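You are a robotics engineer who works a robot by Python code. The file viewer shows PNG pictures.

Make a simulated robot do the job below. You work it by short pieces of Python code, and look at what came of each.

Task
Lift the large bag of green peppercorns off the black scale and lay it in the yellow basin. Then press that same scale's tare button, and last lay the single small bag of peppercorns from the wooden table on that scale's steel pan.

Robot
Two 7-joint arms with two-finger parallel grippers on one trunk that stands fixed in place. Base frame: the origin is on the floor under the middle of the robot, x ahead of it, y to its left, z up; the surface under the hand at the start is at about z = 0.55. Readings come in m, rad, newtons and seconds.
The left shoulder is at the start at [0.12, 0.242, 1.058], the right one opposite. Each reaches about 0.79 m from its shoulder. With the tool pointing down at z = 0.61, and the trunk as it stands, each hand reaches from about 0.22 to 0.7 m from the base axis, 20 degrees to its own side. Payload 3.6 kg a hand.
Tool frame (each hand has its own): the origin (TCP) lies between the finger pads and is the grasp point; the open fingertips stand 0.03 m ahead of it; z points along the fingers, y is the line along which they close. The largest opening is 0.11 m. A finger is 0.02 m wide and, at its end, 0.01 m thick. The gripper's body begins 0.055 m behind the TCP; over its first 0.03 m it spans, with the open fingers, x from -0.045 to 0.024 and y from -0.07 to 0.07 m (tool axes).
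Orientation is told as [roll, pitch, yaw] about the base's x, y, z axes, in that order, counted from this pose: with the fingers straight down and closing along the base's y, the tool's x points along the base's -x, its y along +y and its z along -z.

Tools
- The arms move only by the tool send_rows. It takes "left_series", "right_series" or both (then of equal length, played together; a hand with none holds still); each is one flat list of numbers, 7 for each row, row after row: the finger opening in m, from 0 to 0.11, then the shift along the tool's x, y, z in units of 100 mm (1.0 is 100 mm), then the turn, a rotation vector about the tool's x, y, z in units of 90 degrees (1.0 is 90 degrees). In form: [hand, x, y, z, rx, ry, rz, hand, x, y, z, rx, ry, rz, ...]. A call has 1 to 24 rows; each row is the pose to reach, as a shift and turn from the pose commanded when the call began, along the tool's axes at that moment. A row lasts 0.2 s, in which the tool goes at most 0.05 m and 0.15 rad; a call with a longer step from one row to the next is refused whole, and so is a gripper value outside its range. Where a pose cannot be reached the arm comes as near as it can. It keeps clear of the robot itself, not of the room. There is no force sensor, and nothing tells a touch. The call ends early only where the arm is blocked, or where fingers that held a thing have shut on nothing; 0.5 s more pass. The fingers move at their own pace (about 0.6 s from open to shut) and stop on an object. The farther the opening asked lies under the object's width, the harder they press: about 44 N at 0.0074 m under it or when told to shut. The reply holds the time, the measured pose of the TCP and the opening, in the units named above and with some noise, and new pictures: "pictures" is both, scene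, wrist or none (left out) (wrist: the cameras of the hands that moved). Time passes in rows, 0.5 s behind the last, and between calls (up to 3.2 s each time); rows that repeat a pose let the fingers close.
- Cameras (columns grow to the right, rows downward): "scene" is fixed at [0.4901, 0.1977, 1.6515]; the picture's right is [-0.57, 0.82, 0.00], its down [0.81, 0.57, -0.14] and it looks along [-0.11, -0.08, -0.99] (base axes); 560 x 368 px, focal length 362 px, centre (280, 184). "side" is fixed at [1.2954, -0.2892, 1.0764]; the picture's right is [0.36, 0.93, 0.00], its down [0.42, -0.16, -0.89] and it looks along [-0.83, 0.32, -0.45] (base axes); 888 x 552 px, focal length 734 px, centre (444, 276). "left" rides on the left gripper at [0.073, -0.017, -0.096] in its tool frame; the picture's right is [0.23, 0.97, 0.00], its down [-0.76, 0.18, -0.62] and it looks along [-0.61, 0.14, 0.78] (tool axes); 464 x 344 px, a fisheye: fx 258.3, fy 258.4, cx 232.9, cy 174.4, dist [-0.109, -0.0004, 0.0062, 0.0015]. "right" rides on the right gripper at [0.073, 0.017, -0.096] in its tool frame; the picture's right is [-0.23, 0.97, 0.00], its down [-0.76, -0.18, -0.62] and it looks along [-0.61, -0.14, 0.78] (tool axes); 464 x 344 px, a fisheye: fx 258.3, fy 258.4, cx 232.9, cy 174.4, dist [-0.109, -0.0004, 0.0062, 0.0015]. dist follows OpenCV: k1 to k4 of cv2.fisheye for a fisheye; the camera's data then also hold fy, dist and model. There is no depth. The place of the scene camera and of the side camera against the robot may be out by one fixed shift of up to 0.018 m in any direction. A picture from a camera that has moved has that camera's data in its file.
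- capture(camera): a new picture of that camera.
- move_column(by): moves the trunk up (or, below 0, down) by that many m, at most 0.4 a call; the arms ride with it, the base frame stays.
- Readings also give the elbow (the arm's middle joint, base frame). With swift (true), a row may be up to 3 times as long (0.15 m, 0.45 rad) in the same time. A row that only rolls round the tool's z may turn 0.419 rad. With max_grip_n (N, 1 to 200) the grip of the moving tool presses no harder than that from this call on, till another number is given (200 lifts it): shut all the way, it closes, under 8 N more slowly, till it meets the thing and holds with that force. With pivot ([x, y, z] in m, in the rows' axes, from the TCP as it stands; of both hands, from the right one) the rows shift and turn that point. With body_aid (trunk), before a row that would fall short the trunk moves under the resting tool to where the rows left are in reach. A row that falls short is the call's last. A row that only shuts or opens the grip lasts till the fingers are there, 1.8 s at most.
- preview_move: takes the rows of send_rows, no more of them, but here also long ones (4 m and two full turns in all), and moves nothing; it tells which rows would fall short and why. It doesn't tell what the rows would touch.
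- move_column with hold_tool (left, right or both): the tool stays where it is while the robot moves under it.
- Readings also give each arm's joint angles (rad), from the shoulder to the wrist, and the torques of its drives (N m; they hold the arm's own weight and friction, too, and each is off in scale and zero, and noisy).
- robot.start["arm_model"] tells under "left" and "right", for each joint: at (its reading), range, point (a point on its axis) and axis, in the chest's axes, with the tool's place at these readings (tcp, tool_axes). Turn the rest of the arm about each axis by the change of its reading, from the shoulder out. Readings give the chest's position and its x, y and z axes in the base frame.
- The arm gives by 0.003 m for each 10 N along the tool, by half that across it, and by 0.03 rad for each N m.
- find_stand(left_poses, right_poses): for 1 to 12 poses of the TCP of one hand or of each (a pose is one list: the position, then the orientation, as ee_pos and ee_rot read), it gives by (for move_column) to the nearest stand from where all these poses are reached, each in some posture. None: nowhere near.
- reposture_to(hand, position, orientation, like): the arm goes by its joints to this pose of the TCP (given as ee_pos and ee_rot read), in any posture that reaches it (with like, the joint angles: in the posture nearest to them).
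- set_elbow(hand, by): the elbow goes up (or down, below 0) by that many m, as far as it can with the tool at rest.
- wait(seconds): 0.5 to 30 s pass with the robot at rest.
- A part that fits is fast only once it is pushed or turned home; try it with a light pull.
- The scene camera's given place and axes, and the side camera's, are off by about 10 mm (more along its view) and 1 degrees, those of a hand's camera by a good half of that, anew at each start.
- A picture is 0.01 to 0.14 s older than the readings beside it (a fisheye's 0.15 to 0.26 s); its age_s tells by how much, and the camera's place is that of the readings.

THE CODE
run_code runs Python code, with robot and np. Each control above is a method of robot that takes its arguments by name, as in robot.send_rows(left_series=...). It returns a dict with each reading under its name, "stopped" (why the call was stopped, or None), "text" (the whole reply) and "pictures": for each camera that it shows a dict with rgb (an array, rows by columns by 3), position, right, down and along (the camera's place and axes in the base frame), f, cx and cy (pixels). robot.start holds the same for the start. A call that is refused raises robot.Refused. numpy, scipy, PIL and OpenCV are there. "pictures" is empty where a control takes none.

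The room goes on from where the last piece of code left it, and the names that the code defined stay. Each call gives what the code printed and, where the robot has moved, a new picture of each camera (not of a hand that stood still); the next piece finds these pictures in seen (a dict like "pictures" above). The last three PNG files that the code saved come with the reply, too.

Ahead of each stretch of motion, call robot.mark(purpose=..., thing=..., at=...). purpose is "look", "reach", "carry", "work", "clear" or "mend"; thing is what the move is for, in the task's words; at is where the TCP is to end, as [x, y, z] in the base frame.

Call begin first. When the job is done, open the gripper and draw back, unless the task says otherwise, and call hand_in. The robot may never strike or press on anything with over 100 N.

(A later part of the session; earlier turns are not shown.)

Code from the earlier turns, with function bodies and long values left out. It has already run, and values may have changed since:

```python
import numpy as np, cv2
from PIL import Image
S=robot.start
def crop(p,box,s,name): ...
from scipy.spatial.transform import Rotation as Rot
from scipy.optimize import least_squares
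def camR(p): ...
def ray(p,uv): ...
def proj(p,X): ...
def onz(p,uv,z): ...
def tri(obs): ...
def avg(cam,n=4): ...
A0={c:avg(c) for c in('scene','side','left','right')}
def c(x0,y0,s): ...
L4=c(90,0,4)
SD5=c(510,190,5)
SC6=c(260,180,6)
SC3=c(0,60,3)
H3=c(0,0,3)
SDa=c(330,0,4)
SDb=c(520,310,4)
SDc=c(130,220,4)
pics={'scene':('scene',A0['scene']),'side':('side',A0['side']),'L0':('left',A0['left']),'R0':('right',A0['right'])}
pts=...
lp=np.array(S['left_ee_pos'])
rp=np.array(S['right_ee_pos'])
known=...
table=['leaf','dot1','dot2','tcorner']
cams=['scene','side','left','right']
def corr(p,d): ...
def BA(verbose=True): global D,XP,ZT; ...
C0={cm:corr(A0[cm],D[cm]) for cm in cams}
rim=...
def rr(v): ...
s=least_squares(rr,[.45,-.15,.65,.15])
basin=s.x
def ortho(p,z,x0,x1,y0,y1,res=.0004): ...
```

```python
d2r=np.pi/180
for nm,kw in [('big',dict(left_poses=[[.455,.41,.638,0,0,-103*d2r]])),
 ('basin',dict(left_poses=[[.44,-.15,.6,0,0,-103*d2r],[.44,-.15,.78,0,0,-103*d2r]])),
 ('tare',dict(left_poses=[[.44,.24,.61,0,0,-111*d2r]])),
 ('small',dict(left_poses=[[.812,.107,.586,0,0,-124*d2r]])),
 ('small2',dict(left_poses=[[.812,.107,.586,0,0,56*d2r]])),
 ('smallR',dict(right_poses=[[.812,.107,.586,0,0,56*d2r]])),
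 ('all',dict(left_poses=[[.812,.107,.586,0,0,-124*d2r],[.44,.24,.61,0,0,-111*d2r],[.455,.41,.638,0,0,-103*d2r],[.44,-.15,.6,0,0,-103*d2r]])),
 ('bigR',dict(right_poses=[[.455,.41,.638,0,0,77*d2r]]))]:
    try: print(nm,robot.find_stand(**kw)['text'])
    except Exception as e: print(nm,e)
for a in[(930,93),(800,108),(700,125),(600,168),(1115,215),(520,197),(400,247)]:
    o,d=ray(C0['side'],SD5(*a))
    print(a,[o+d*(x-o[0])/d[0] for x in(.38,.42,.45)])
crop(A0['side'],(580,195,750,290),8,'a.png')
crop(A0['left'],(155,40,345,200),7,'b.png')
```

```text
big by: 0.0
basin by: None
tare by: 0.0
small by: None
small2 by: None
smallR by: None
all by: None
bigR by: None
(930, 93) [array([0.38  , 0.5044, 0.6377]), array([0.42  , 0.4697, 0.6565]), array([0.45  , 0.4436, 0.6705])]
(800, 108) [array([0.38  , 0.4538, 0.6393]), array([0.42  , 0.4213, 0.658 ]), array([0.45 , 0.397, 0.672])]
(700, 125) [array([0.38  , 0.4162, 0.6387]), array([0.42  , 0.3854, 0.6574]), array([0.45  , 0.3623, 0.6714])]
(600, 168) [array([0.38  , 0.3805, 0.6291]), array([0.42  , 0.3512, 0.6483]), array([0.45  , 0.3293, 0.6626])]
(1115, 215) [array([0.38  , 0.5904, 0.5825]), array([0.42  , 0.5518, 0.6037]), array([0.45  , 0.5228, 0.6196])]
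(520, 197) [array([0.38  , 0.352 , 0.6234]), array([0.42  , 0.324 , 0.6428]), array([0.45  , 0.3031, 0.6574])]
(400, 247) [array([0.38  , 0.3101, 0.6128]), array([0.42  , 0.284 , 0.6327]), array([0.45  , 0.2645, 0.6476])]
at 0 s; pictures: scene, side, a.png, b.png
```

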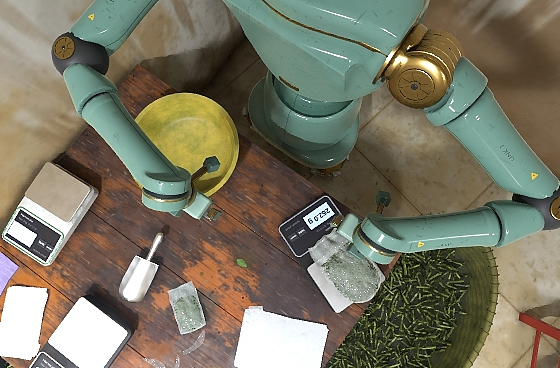

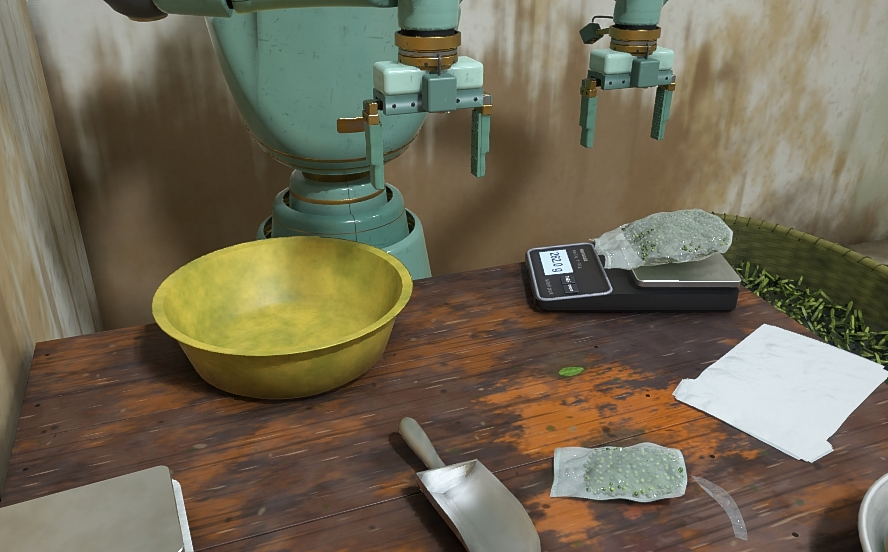

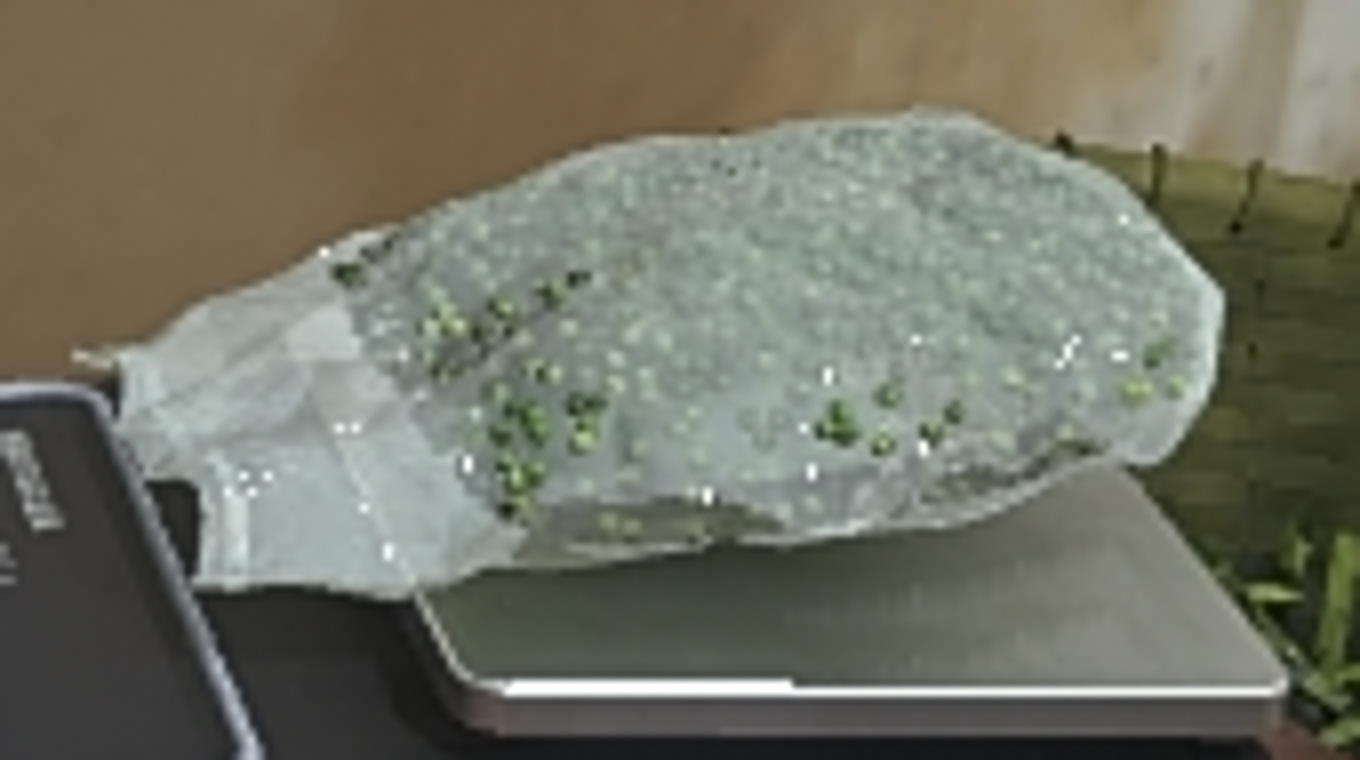

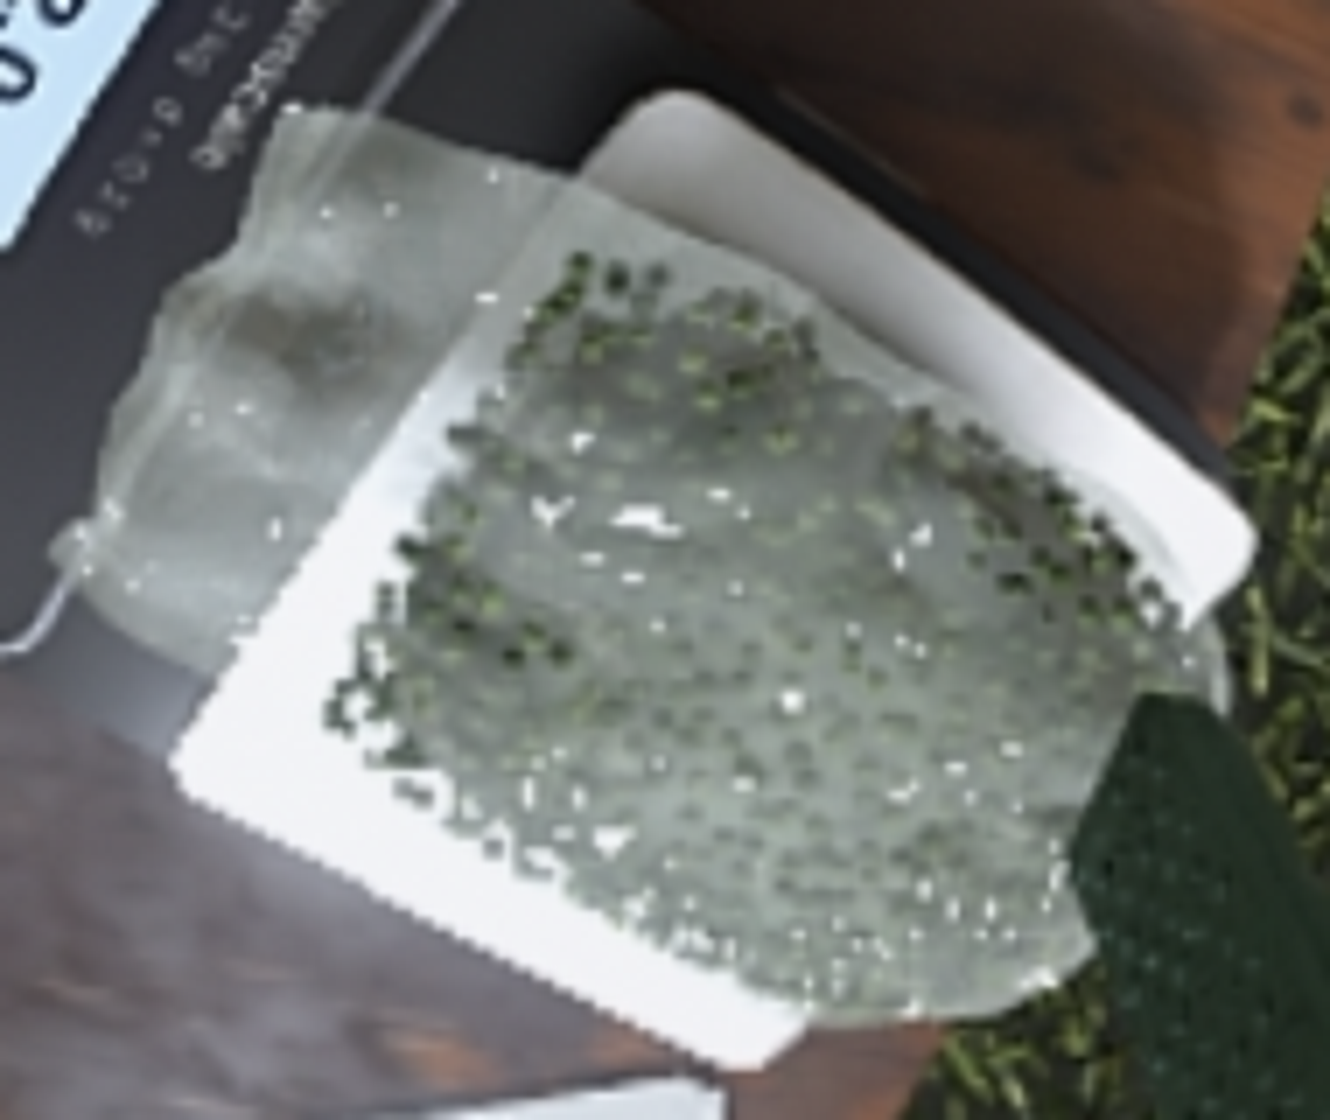

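```python
R0=np.diag([-1.,1,-1])
def Rof(rpy): return Rot.from_euler('xyz',rpy).as_matrix()@R0
def rpy(R): return Rot.from_matrix(R@R0).as_euler('xyz')
def ori(yaw,tilt=0,head=0):
    # fingers lean by tilt (deg) toward heading head (deg)
    ax=np.array([np.sin(head*d2r),-np.cos(head*d2r),0])
    return Rot.from_rotvec(ax*tilt*d2r).as_matrix()@Rof([0,0,yaw*d2r])
def fs(hand,*poses):
    return robot.find_stand(**{hand+'_poses':[[float(a) for a in list(p)+list(rpy(R))] for p,R in poses]})['text'][4:]
print(ori(0,20,0)[:,2])
for t in(0,10,20,30):
    print('basin',t,[fs('left',([.44,y,z],ori(-103,t,-60))) for y in(-.12,-.16) for z in(.6,.76)])
for t in(10,20,30,40,50):
    print('smallL',t,[fs('left',([.812,.107,.586],ori(-124,t,h))) for h in(-124,-90,-45,-10,20,56)])
    print('smallR',t,[fs('right',([.812,.107,.586],ori(56,t,h))) for h in(0,27,56)])
for t in(10,20,30,40,50):
    print('panR',t,[fs('right',([.46,.39,.64],ori(h,t,h))) for h in(56,70,77)])
```

```text
[ 0.342   0.     -0.9397]
basin 0 ['-0.1', '0.0', '-0.1', 'None']
basin 10 ['-0.1', '0.1', '-0.1', '0.0']
basin 20 ['-0.1', '0.0', '-0.1', '0.0']
basin 30 ['-0.1', '0.0', '-0.1', '0.0']
smallL 10 ['None', 'None', 'None', 'None', 'None', 'None']
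smallR 10 ['None', 'None', 'None']
smallL 20 ['None', 'None', 'None', 'None', 'None', 'None']
smallR 20 ['None', 'None', 'None']
smallL 30 ['None', 'None', 'None', 'None', 'None', 'None']
smallR 30 ['None', 'None', 'None']
smallL 40 ['None', 'None', 'None', 'None', 'None', 'None']
smallR 40 ['None', 'None', 'None']
smallL 50 ['None', 'None', 'None', '-0.1', 'None', 'None']
smallR 50 ['None', 'None', 'None']
panR 10 ['None', 'None', 'None']
panR 20 ['None', 'None', 'None']
panR 30 ['None', 'None', 'None']
panR 40 ['None', 'None', 'None']
panR 50 ['None', 'None', 'None']
at 0 s; pictures: scene, side
```

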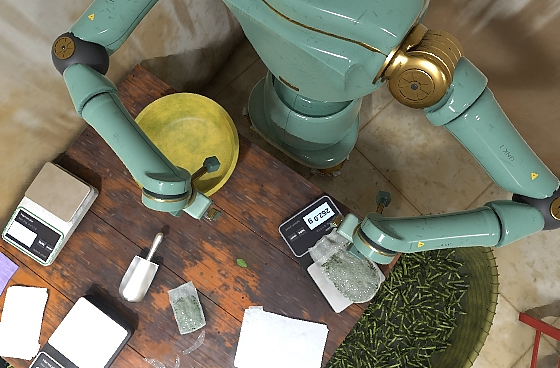

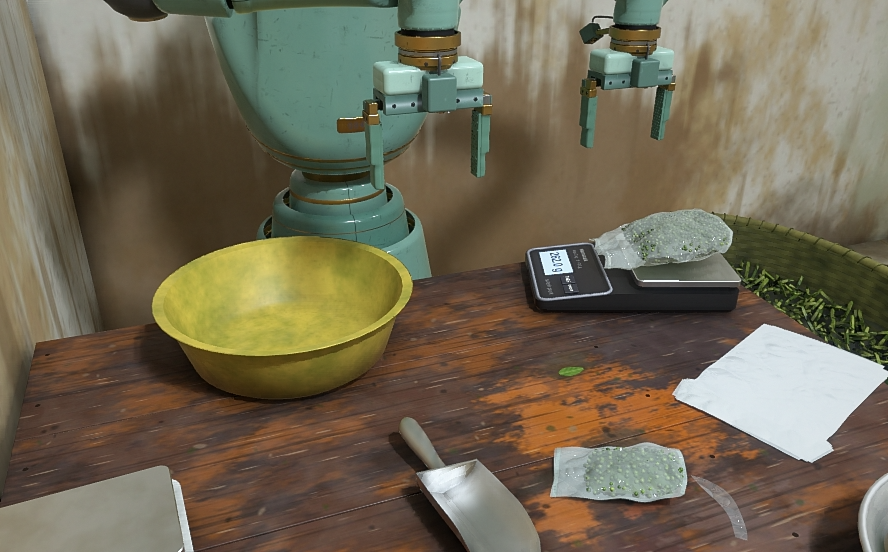

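```python
for x in np.arange(.6,.82,.02): print(round(x,2),fs('left',([x,.107,.586],ori(-124))),fs('left',([x,.107,.586],ori(-124,30,-10))),fs('left',([x,.107,.586],ori(0,30,-10))))
for z in(.5,.4,.3,.25,.2,.15,.1): print(z,fs('left',([.35,.4,z],ori(0))))
cur={h:(np.array(S[h+'_ee_pos']),Rof(S[h+'_ee_rot'])) for h in('left','right')}
def row(h,g,p,R):
    p0,Rc=cur[h]
    return [float(g)]+[float(a) for a in np.r_[Rc.T@(np.array(p)-p0)*10,Rot.from_matrix(Rc.T@R).as_rotvec()/(np.pi/2)]]
for t in(0,20,30,40):
    print(t,robot.preview_move(left_series=row('left',.11,[.812,.107,.586],ori(-124,t,-10)))['text'])
```

```text
0.6 -0.1 -0.1 -0.1
0.62 -0.1 -0.1 -0.1
0.64 -0.1 -0.1 -0.1
0.66 -0.1 -0.1 -0.1
0.68 -0.1 -0.1 -0.1
0.7 None -0.1 -0.1
0.72 None -0.1 -0.1
0.74 None -0.1 -0.1
0.76 None -0.1 -0.1
0.78 None -0.1 -0.1
0.8 None None None
0.5 0.0
0.4 -0.1
0.3 -0.1
0.25 -0.1
0.2 None
0.15 None
0.1 None
0 left hand would fall short: row 1 (row 1: the arm is stretched; short by 0.167 m and 0.681 rad; no clear posture reaches the last pose from here; with body_aid the robot looks for a place from which the rows are in reach)
20 left hand would fall short: row 1 (row 1: the arm is stretched; short by 0.116 m and 0.471 rad; the last pose is in reach with the trunk moved by -0.15 m; with body_aid the robot looks for a place from which the rows are in reach)
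30 left hand would fall short: row 1 (row 1: the arm is stretched; short by 0.093 m and 0.384 rad; the last pose is in reach with the trunk moved by -0.1 m; with body_aid the robot looks for a place from which the rows are in reach)
40 left hand would fall short: row 1 (row 1: the arm is stretched; short by 0.076 m and 0.314 rad; the last pose is in reach with the trunk moved by -0.15 m; with body_aid the robot looks for a place from which the rows are in reach)
at 0 s; pictures: scene, side
```

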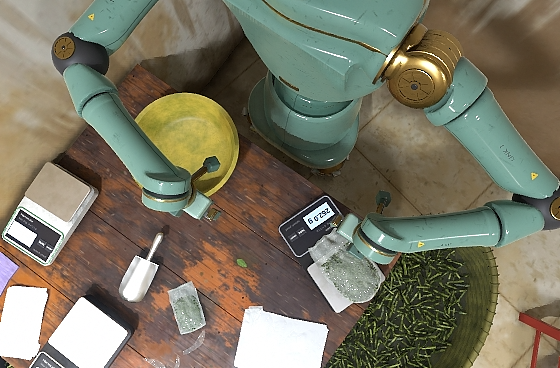

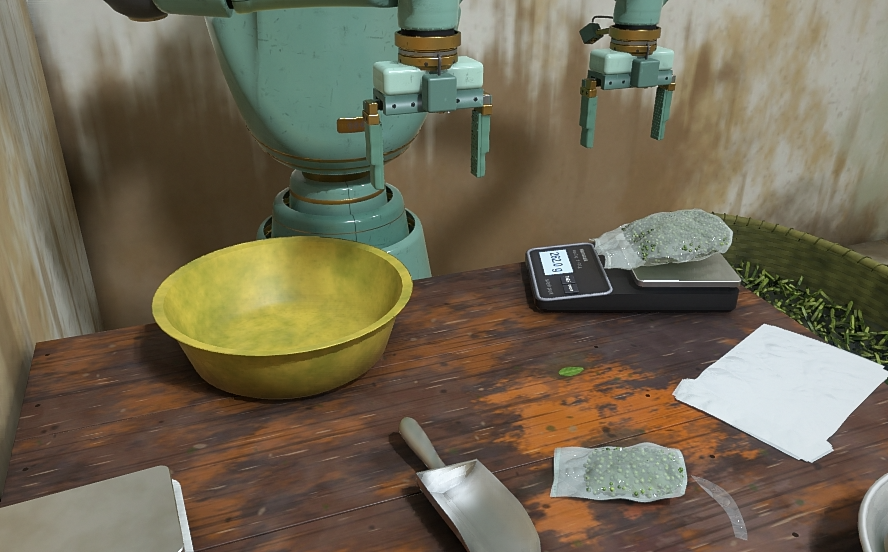

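```python
import re
def pv(h,p,R):
    t=robot.preview_move(**{h+'_series':row(h,.11,p,R)})['text']
    m=re.search(r'moved by (-?[\d.]+)',t)
    return m.group(1) if m else ('no' if 'short' in t and 'no clear' in t else t[:150])
print([(round(x,2),pv('left',[x,.107,.586],ori(-124))) for x in np.arange(.68,.8,.01)])
for t in(10,15,20,25,30): print(t,[(h,pv('left',[.812,.107,.586],ori(-124,t,h))) for h in(-60,-34,-10,20,40)])
AM=S['arm_model']
def FK(h,q,chest=None):
    m=AM[h];T=np.eye(4);P=[]
    for i in range(7):
        R=Rot.from_rotvec(np.array(m['axis'][i])*(q[i]-m['at'][i])).as_matrix();p=np.array(m['point'][i])
        P.append(T[:3,:3]@p+T[:3,3])
        M=np.eye(4);M[:3,:3]=R;M[:3,3]=p-R@p;T=T@M
    tcp=T[:3,:3]@m['tcp']+T[:3,3];Rt=T[:3,:3]@np.array(m['tool_axes']).T
    cp,cR=chest
    return cp+cR@tcp,cR@Rt,[cp+cR@p for p in P]
ch=(np.array(S['chest position']),np.array(S['chest axes']).T)
print(FK('left',S['left_joint angles'],ch))
for a in[(413,13),(190,275),(160,300)]: print(onz(C0['scene'],SC3(*a),ZT))
for a in[(36,343),(0,497)]: print(onz(C0['side'],a,ZT))
crop(A0['scene'],(0,0,280,220),4,'a.png')
```

```text
[(np.float64(0.68), '-0.15'), (np.float64(0.69), '-0.15'), (np.float64(0.7), '-0.15'), (np.float64(0.71), '-0.15'), (np.float64(0.72), '-0.1'), (np.float64(0.73), '-0.15'), (np.float64(0.74), '-0.15'), (np.float64(0.75), '-0.15'), (np.float64(0.76), '-0.15'), (np.float64(0.77), 'no'), (np.float64(0.78), 'no'), (np.float64(0.79), 'no')]
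10 [(-60, 'no'), (-34, 'no'), (-10, 'no'), (20, 'no'), (40, 'no')]
15 [(-60, 'no'), (-34, 'no'), (-10, '-0.15'), (20, 'no'), (40, 'no')]
20 [(-60, 'no'), (-34, '-0.15'), (-10, '-0.15'), (20, '-0.15'), (40, 'no')]
25 [(-60, '-0.15'), (-34, '-0.15'), (-10, '-0.15'), (20, '-0.15'), (40, 'no')]
30 [(-60, '-0.15'), (-34, '-0.15'), (-10, '-0.1'), (20, '-0.15'), (40, '-0.15')]
(array([0.3865, 0.3445, 0.7952]), array([[-1.    , -0.0005,  0.0004],
       [-0.0005,  1.    ,  0.0006],
       [-0.0004,  0.0006, -1.    ]]), [array([0.1209, 0.1726, 1.0586]), array([0.1209, 0.2406, 1.0585]), array([0.1289, 0.3324, 1.0419]), array([0.1762, 0.543 , 0.9976]), array([0.2579, 0.4921, 0.9885]), array([0.3864, 0.3444, 0.9852]), array([0.3865, 0.3444, 0.9302])])
[ 0.3029 -0.479   0.5519]
[ 0.6541 -0.4896  0.5519]
[ 0.6913 -0.4978  0.5519]
[ 0.3036 -0.4803  0.5519]
[ 0.6111 -0.4813  0.5519]
at 0 s; pictures: scene, side, a.png
```

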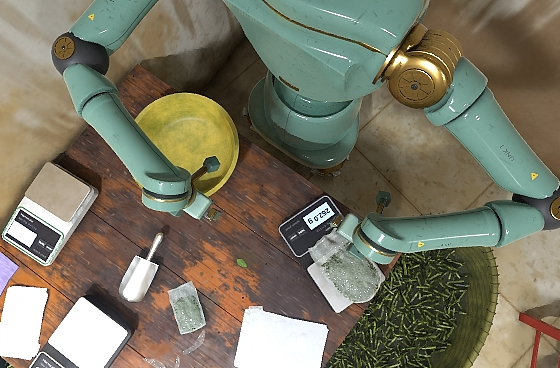

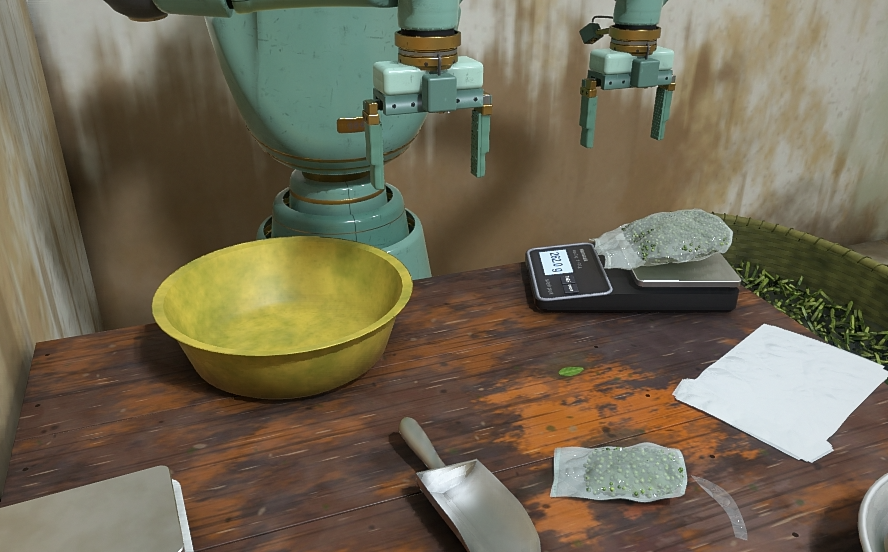

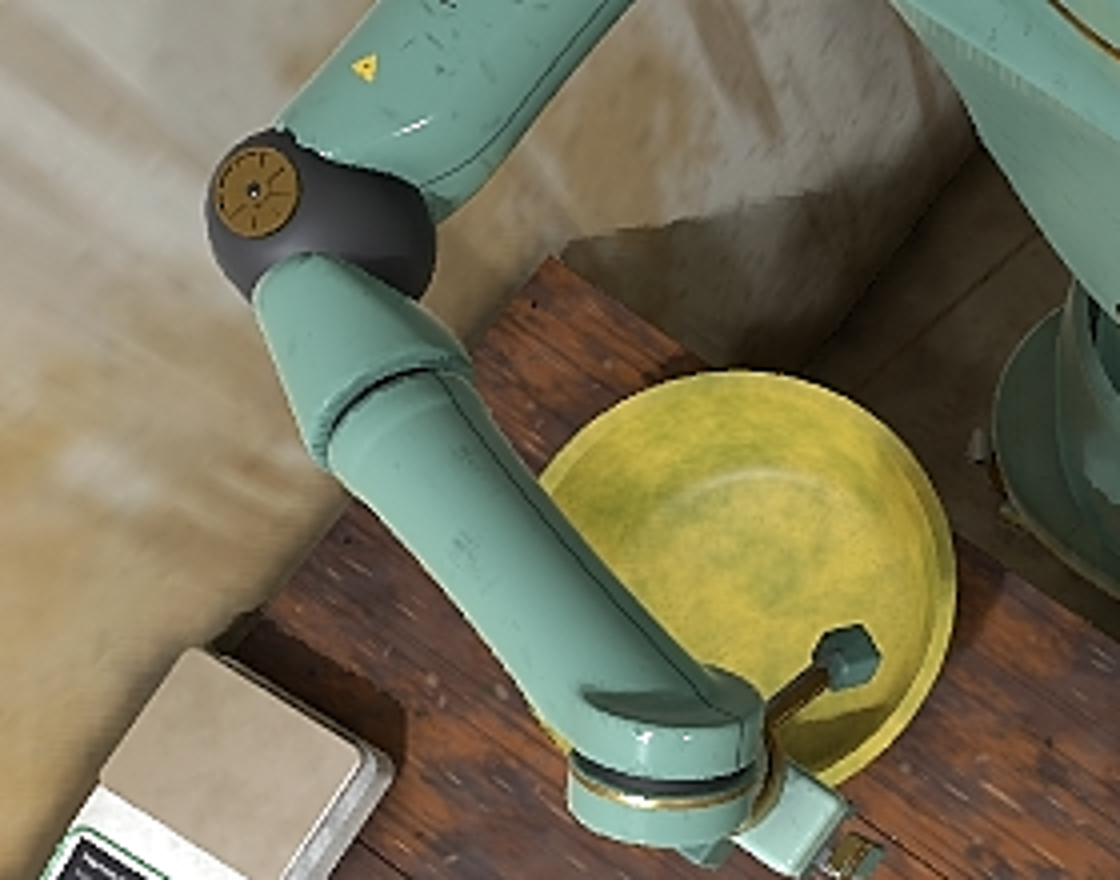

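```python
print('wall',onz(C0['scene'],(800/4,365/4),0),onz(C0['scene'],(975/4,145/4),0))
from scipy.spatial.transform import Slerp
from scipy.interpolate import PchipInterpolator
grip={'left':.11,'right':.11}
def path(h,wps,n=None,v=.042,w=.135,ease=.35):
    """wps: list of (pos,R,grip). smooth path, eased ends"""
    ps=np.array([cur[h][0]]+[np.array(a[0],float) for a in wps]);Rs=Rot.from_matrix([cur[h][1]]+[a[1] for a in wps]);gs=[grip[h]]+[a[2] for a in wps]
    seg=[max(np.linalg.norm(ps[i+1]-ps[i])/v,(Rs[i].inv()*Rs[i+1]).magnitude()/w,1e-3) for i in range(len(wps))]
    t=np.r_[0,np.cumsum(seg)];f=PchipInterpolator(t,ps);sl=Slerp(t,Rs)
    tt=np.linspace(0,t[-1],600);pp=f(tt);rr_=sl(tt)
    ds=np.maximum(np.linalg.norm(np.diff(pp,axis=0),axis=1)/v,(rr_[:-1].inv()*rr_[1:]).magnitude()/w)+1e-9;s=np.r_[0,np.cumsum(ds)]
    if n is None: n=int(np.ceil(s[-1]+2*(1-ease)*.75))
    wt=np.ones(n)
    if n>2: wt[0]=wt[-1]=.5
    u=np.interp(np.cumsum(wt)/wt.sum()*s[-1],s,tt).clip(0,t[-1])
    return [(f(a),sl(a).as_matrix(),float(np.interp(a,t,gs))) for a in u]
def series(h,ps): return [x for p,R,g in ps for x in row(h,g,p,R)]
def prev(**k): print({h:len(v) for h,v in k.items()},robot.preview_move(**{h+'_series':series(h,v) for h,v in k.items()})['text'])
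def go(left=None,right=None,**kw):
    global last
    k={h:v for h,v in(('left',left),('right',right)) if v}
    last=robot.send_rows(**{h+'_series':series(h,v) for h,v in k.items()},**kw)
    for h,v in k.items(): cur[h]=(np.array(v[-1][0]),v[-1][1]);grip[h]=v[-1][2]
    print(last['text']);return last
G=np.array([.456,.415]);yawB=78
def foot(im,c0,yaw,g,x0,y0,res=.0004):
    R=Rof([0,0,yaw*d2r])
    for sg in(-1,1):
        q=np.array([c0[:2]+(R@[a,sg*(g/2+b),0])[:2] for a,b in[(-.01,0),(.01,0),(.01,.01),(-.01,.01)]])
        cv2.polylines(im,[np.int32(((q-[x0,y0])/res)[:,::-1])],True,(0,0,255),1)
    return im
Image.fromarray(np.hstack([foot(ortho(C0[k],.622,.3,.58,.24,.52),G,yawB,.11,.3,.24) for k in('left','scene')])).save('a.png')
pl=path('left',[([*G,.715],ori(yawB),.11)])
pr=path('right',[([.655,-.20,.97],ori(0),.11)],n=len(pl))
prev(left=pl,right=pr)
```

```text
wall [ 0.1437 -0.5014  0.    ] [-0.2015 -0.495   0.    ]
{'left': 12, 'right': 12} every row is in reach
at 0 s; pictures: scene, side, a.png
```

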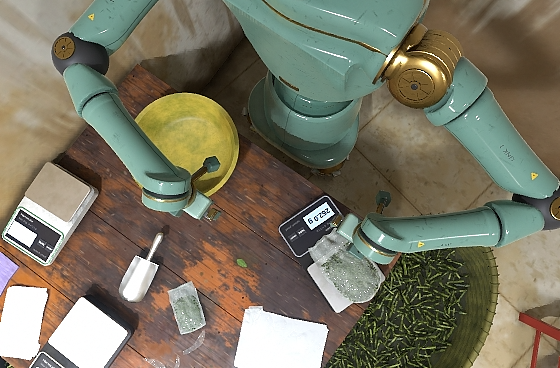

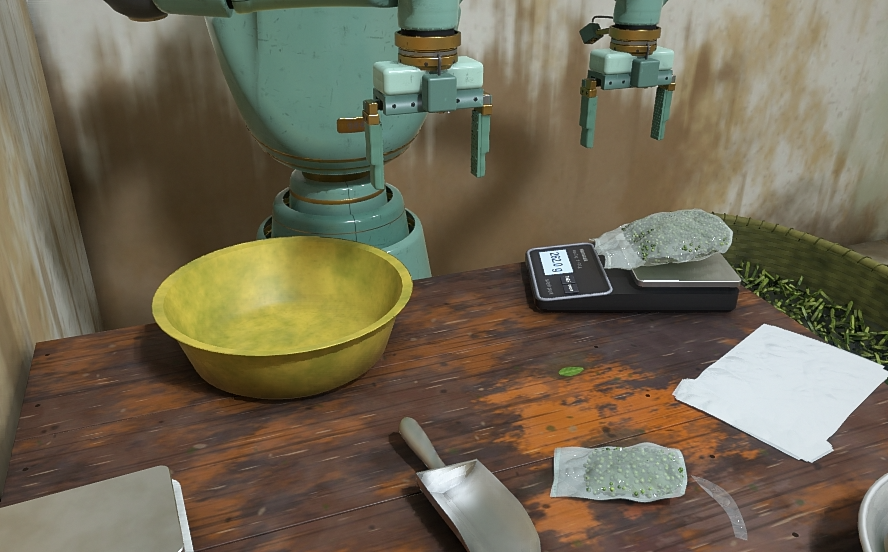

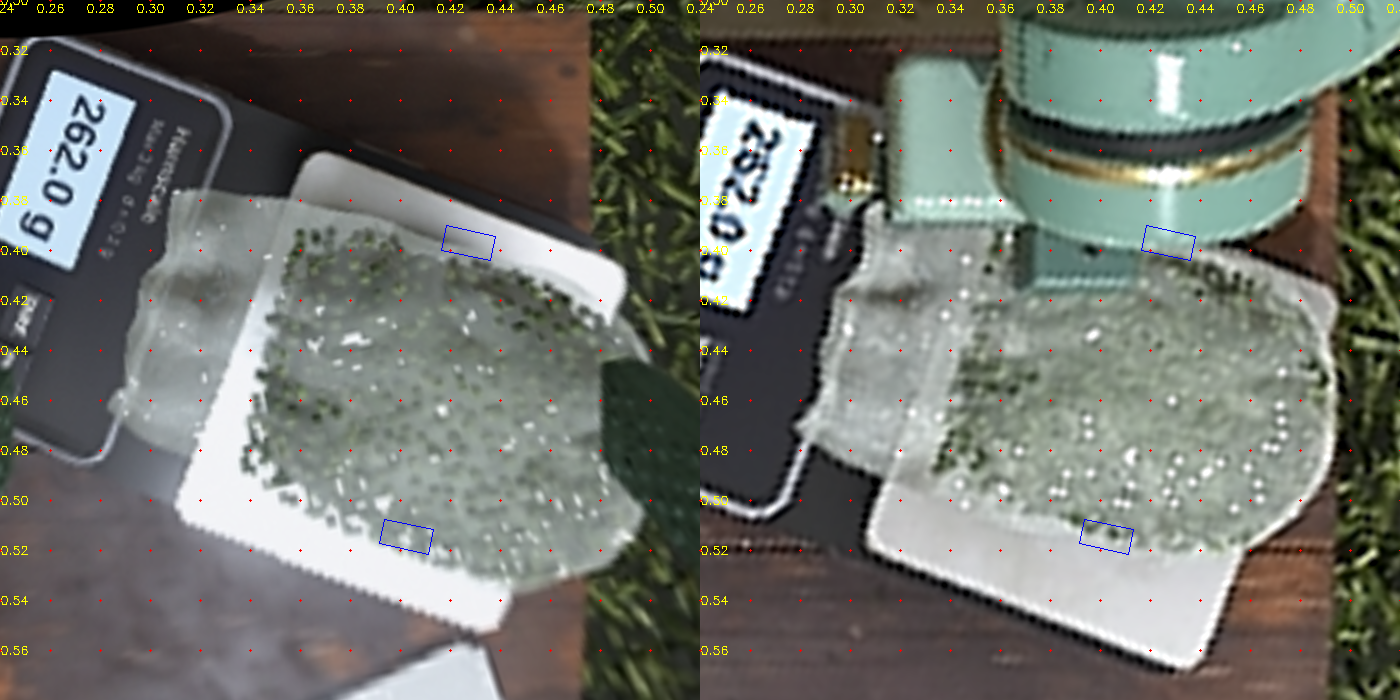

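```python
G=np.array([.459,.415])
pl=path('left',[([*G,.70],ori(yawB),.11)])
pr=path('right',[([.665,-.19,.97],ori(0),.11)],n=len(pl))
robot.mark(purpose='reach',thing='large bag of green peppercorns',at=[*map(float,G),.70])
go(pl,pr)
```

```text
time: 3.0
left_ee_pos: [0.4595, 0.4157, 0.698]
left_ee_rot: [0.006, -0.001, 1.361]
left_grip_width: 0.1099
left_joint angles: [0.728, 1.185, -0.737, 1.81, 1.686, -1.703, 2.368]
left_joint torques: [7.74, 10.48, 7.76, 2.5, 0.2, -0.03, 0.03]
left_elbow: [0.1978, 0.5231, 0.9459]
right_ee_pos: [0.6618, -0.1916, 0.9713]
right_ee_rot: [0.0, 0.0, 0.002]
right_grip_width: 0.1098
right_joint angles: [1.97, 0.386, -1.415, 1.007, 2.368, -2.255, 1.438]
right_joint torques: [18.49, -0.24, 2.98, -0.02, -0.19, -0.06, -0.18]
right_elbow: [0.4173, -0.3331, 1.0976]
left joints allow a turn about the tool's z of: [5.411, -0.524]
right joints allow a turn about the tool's z of: [1.92, -4.712]
trunk travel left (down, up): [-0.177, 0.587]
chest position: [0.1024, -0.001, 1.0638]
chest axes: [[0.96, 0.0, -0.28], [0.0, 1.0, -0.0001], [0.28, 0.0001, 0.96]]
at 3 s; pictures: scene, right, left, side
```

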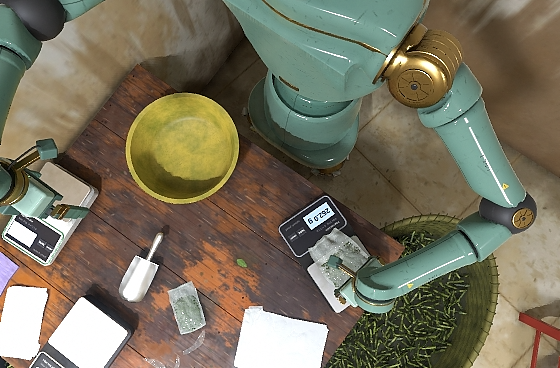

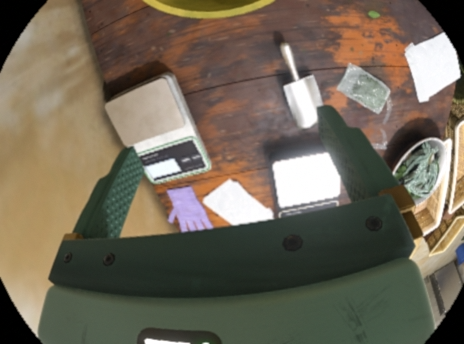

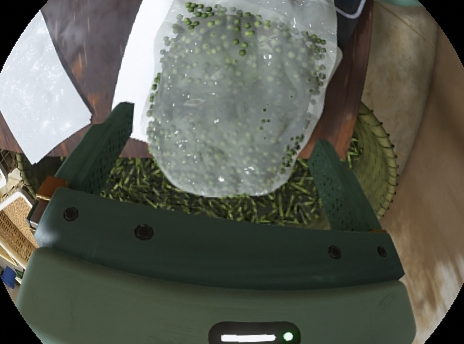

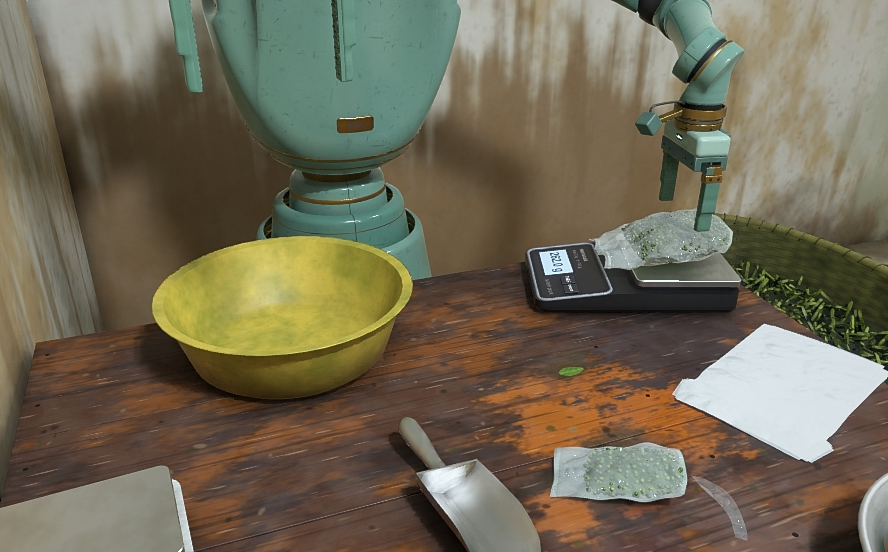

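```python
A1={c_:avg(c_,3) for c_ in('left','side','right')}
C1={k:corr(A1[k],D[k]) for k in A1}
Image.fromarray(np.hstack([foot(ortho(C1['left'],z,.36,.56,.32,.52),G,yawB,.11,.36,.32) for z in(.615,.625,.635)])).save('a.png')
crop(A1['left'],(80,0,380,210),4,'b.png')
crop(A1['side'],(620,140,760,300),6,'c.png')
p,R=np.array(last['left_ee_pos']),Rof(last['left_ee_rot'])
for sg in(-1,1): print((proj(C1['side'],p+R@[0,sg*.06-.005,.03])-[620,140])*6)
```

```text
[509.8397 550.2707]
[289.9422 369.9364]
at 3 s; pictures: a.png, b.png, c.png
```

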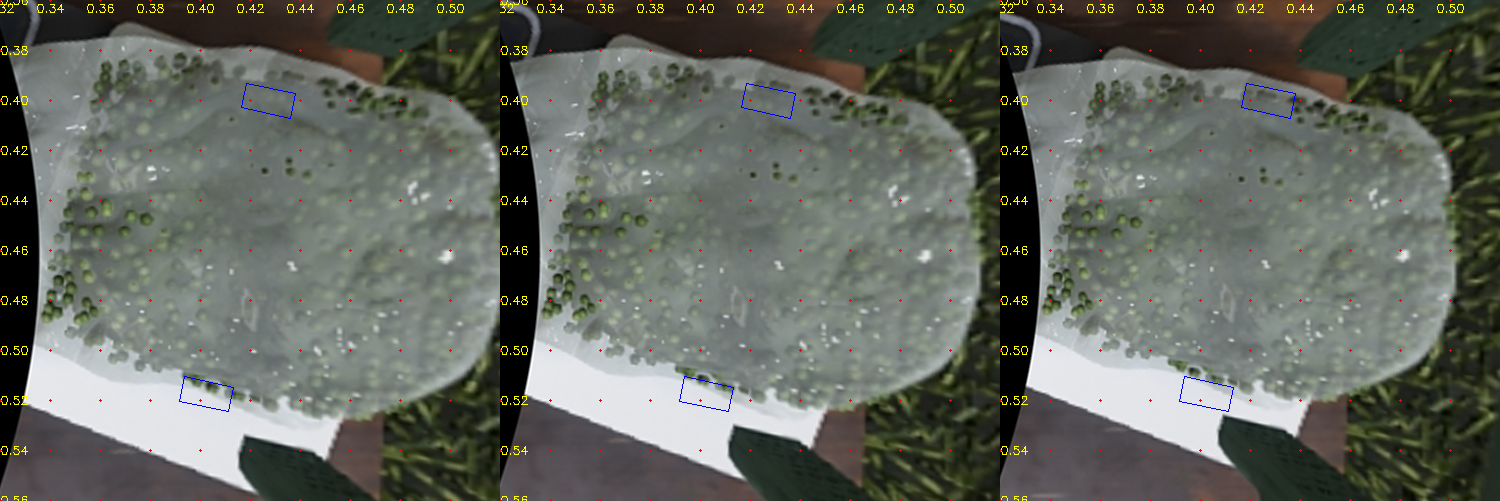

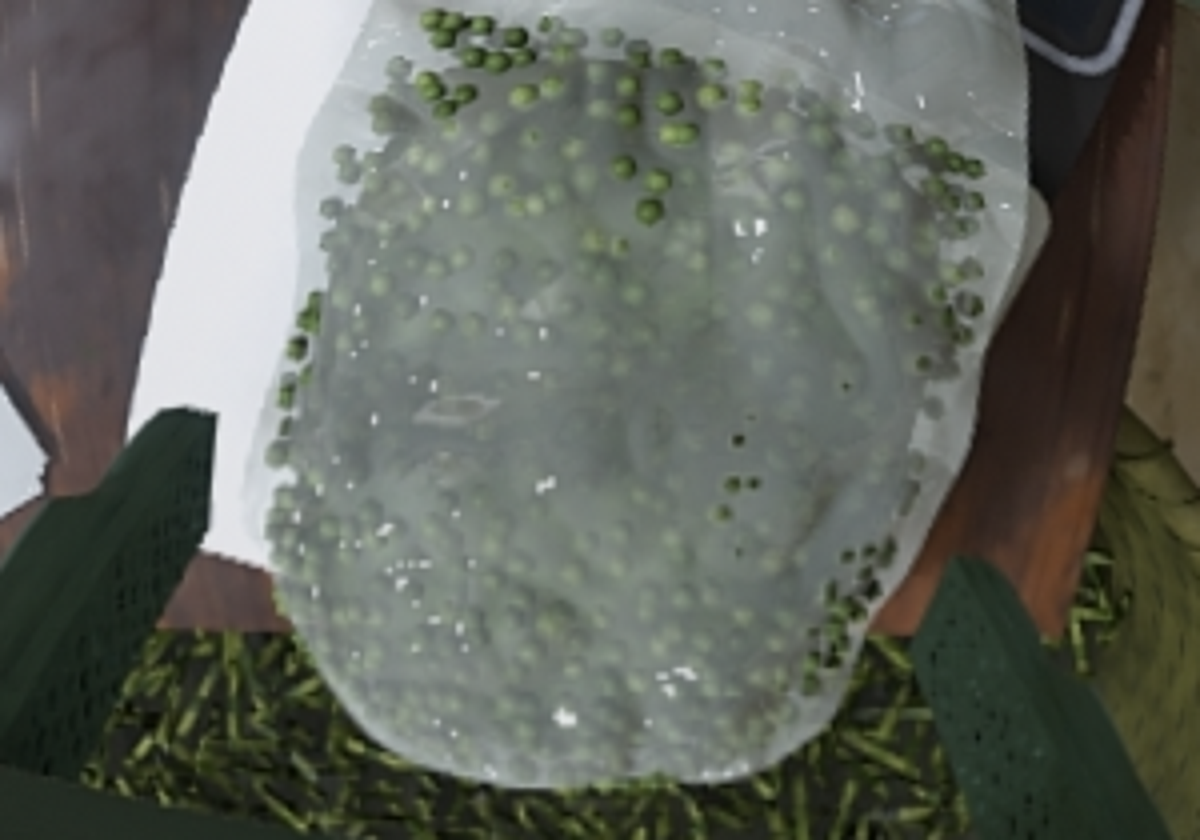

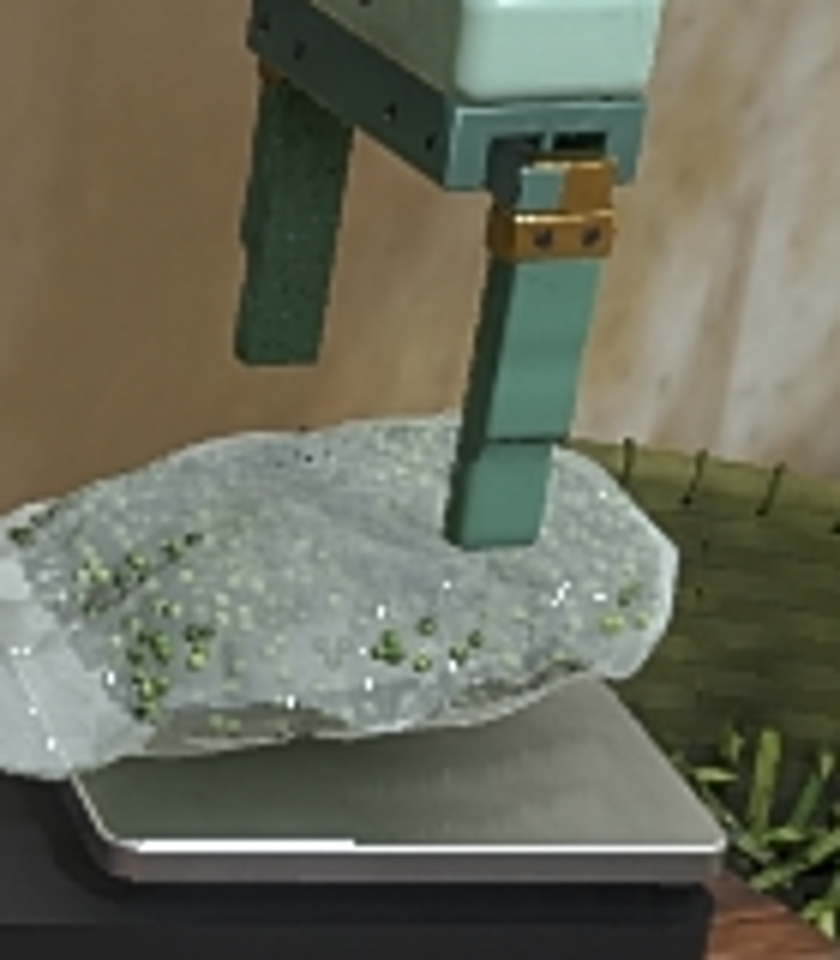

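```python
G=np.array([.4545,.416])
def line(h,p,R,g,n):
    p0,Ra=cur[h];sl=Slerp([0,1],Rot.from_matrix([Ra,R]))
    return [(p0+(np.array(p)-p0)*t,sl(t).as_matrix(),grip[h]+(g-grip[h])*t) for t in np.arange(1,n+1)/n]
robot.mark(purpose='reach',thing='large bag of green peppercorns',at=[*map(float,G),.64])
go([(np.array([*G,z]),ori(yawB),.11) for z in(.685,.674,.666,.66)])
crop(last['pictures']['side'] if 'side' in last['pictures'] else robot.capture(camera='side')['pictures']['side'],(510,150,760,330),5,'c.png')
```

```text
time: 4.3
left_ee_pos: [0.4539, 0.4171, 0.6593]
left_ee_rot: [0.004, -0.003, 1.361]
left_grip_width: 0.1099
left_joint angles: [0.665, 1.141, -0.75, 1.747, 1.583, -1.606, 2.307]
left_joint torques: [6.83, 10.55, 6.72, 2.61, 0.05, 0.0, 0.06]
left_elbow: [0.1927, 0.5173, 0.9276]
right_ee_pos: [0.6623, -0.1917, 0.9715]
right_ee_rot: [0.0, 0.0, 0.002]
right_grip_width: 0.1098
right_joint angles: [1.972, 0.384, -1.415, 1.004, 2.368, -2.255, 1.436]
right_joint torques: [18.93, -0.72, 4.07, -0.18, -0.01, -0.1, -0.18]
right_elbow: [0.4159, -0.3299, 1.0978]
left joints allow a turn about the tool's z of: [5.236, -0.698]
trunk travel left (down, up): [-0.177, 0.587]
chest position: [0.1023, -0.001, 1.0638]
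chest axes: [[0.96, 0.0, -0.2799], [0.0, 1.0, -0.0001], [0.2799, 0.0, 0.96]]
at 4 s; pictures: scene, left, side, c.png
```

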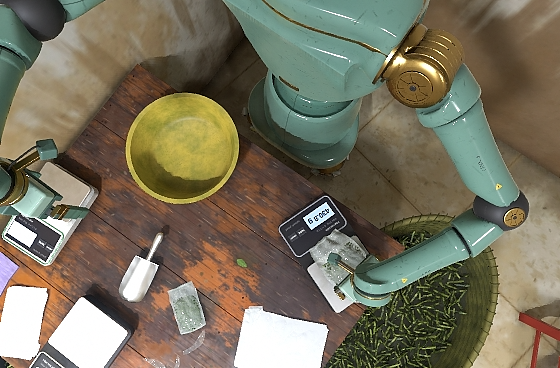

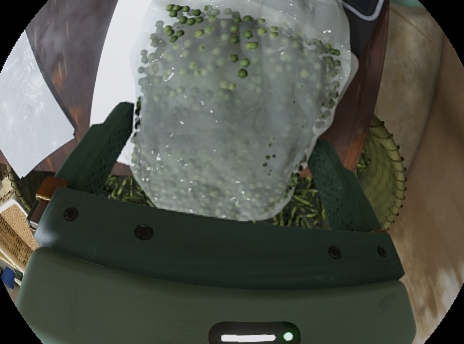

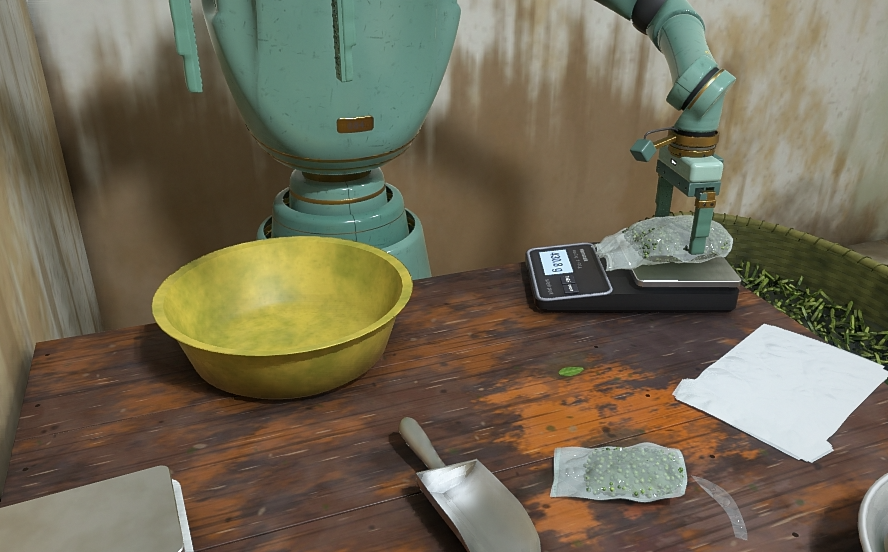

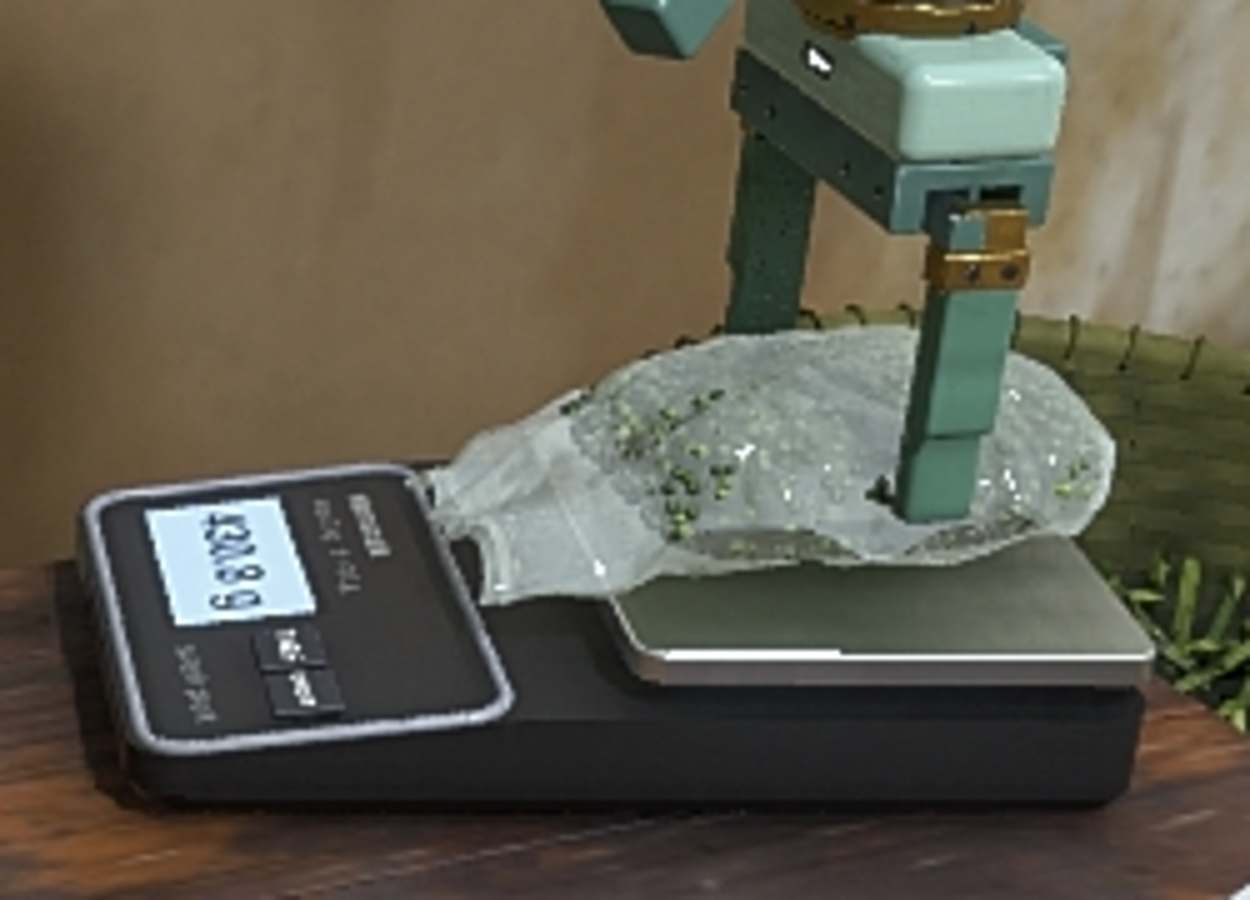

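```python
go([(np.array([*G,z]),ori(yawB),.11) for z in(.652,.646,.642)]+[(np.array([*G,.642]),ori(yawB),0.)],max_grip_n=15)
crop(robot.capture(camera='side')['pictures']['side'],(510,150,760,330),5,'c.png')
```

```text
time: 11.2
left_ee_pos: [0.455, 0.4163, 0.6416]
left_ee_rot: [0.001, 0.001, 1.359]
left_grip_width: 0.048
left_joint angles: [0.649, 1.11, -0.754, 1.7, 1.548, -1.564, 2.267]
left_joint torques: [6.75, 9.9, 6.54, 1.95, 0.08, -0.17, 0.02]
left_elbow: [0.1945, 0.5114, 0.9175]
right_ee_pos: [0.6622, -0.1917, 0.9716]
right_ee_rot: [0.0, 0.0, 0.002]
right_grip_width: 0.1098
right_joint angles: [1.972, 0.384, -1.417, 1.004, 2.368, -2.255, 1.436]
right_joint torques: [18.57, -0.44, 3.15, -0.31, 0.03, -0.1, -0.21]
right_elbow: [0.4159, -0.3299, 1.0978]
left joints allow a turn about the tool's z of: [5.236, -0.698]
trunk travel left (down, up): [-0.177, 0.587]
chest position: [0.1022, -0.0012, 1.0638]
chest axes: [[0.96, 0.0, -0.2799], [0.0, 1.0, 0.0001], [0.2799, -0.0001, 0.96]]
at 11 s; pictures: scene, left, side, c.png
```

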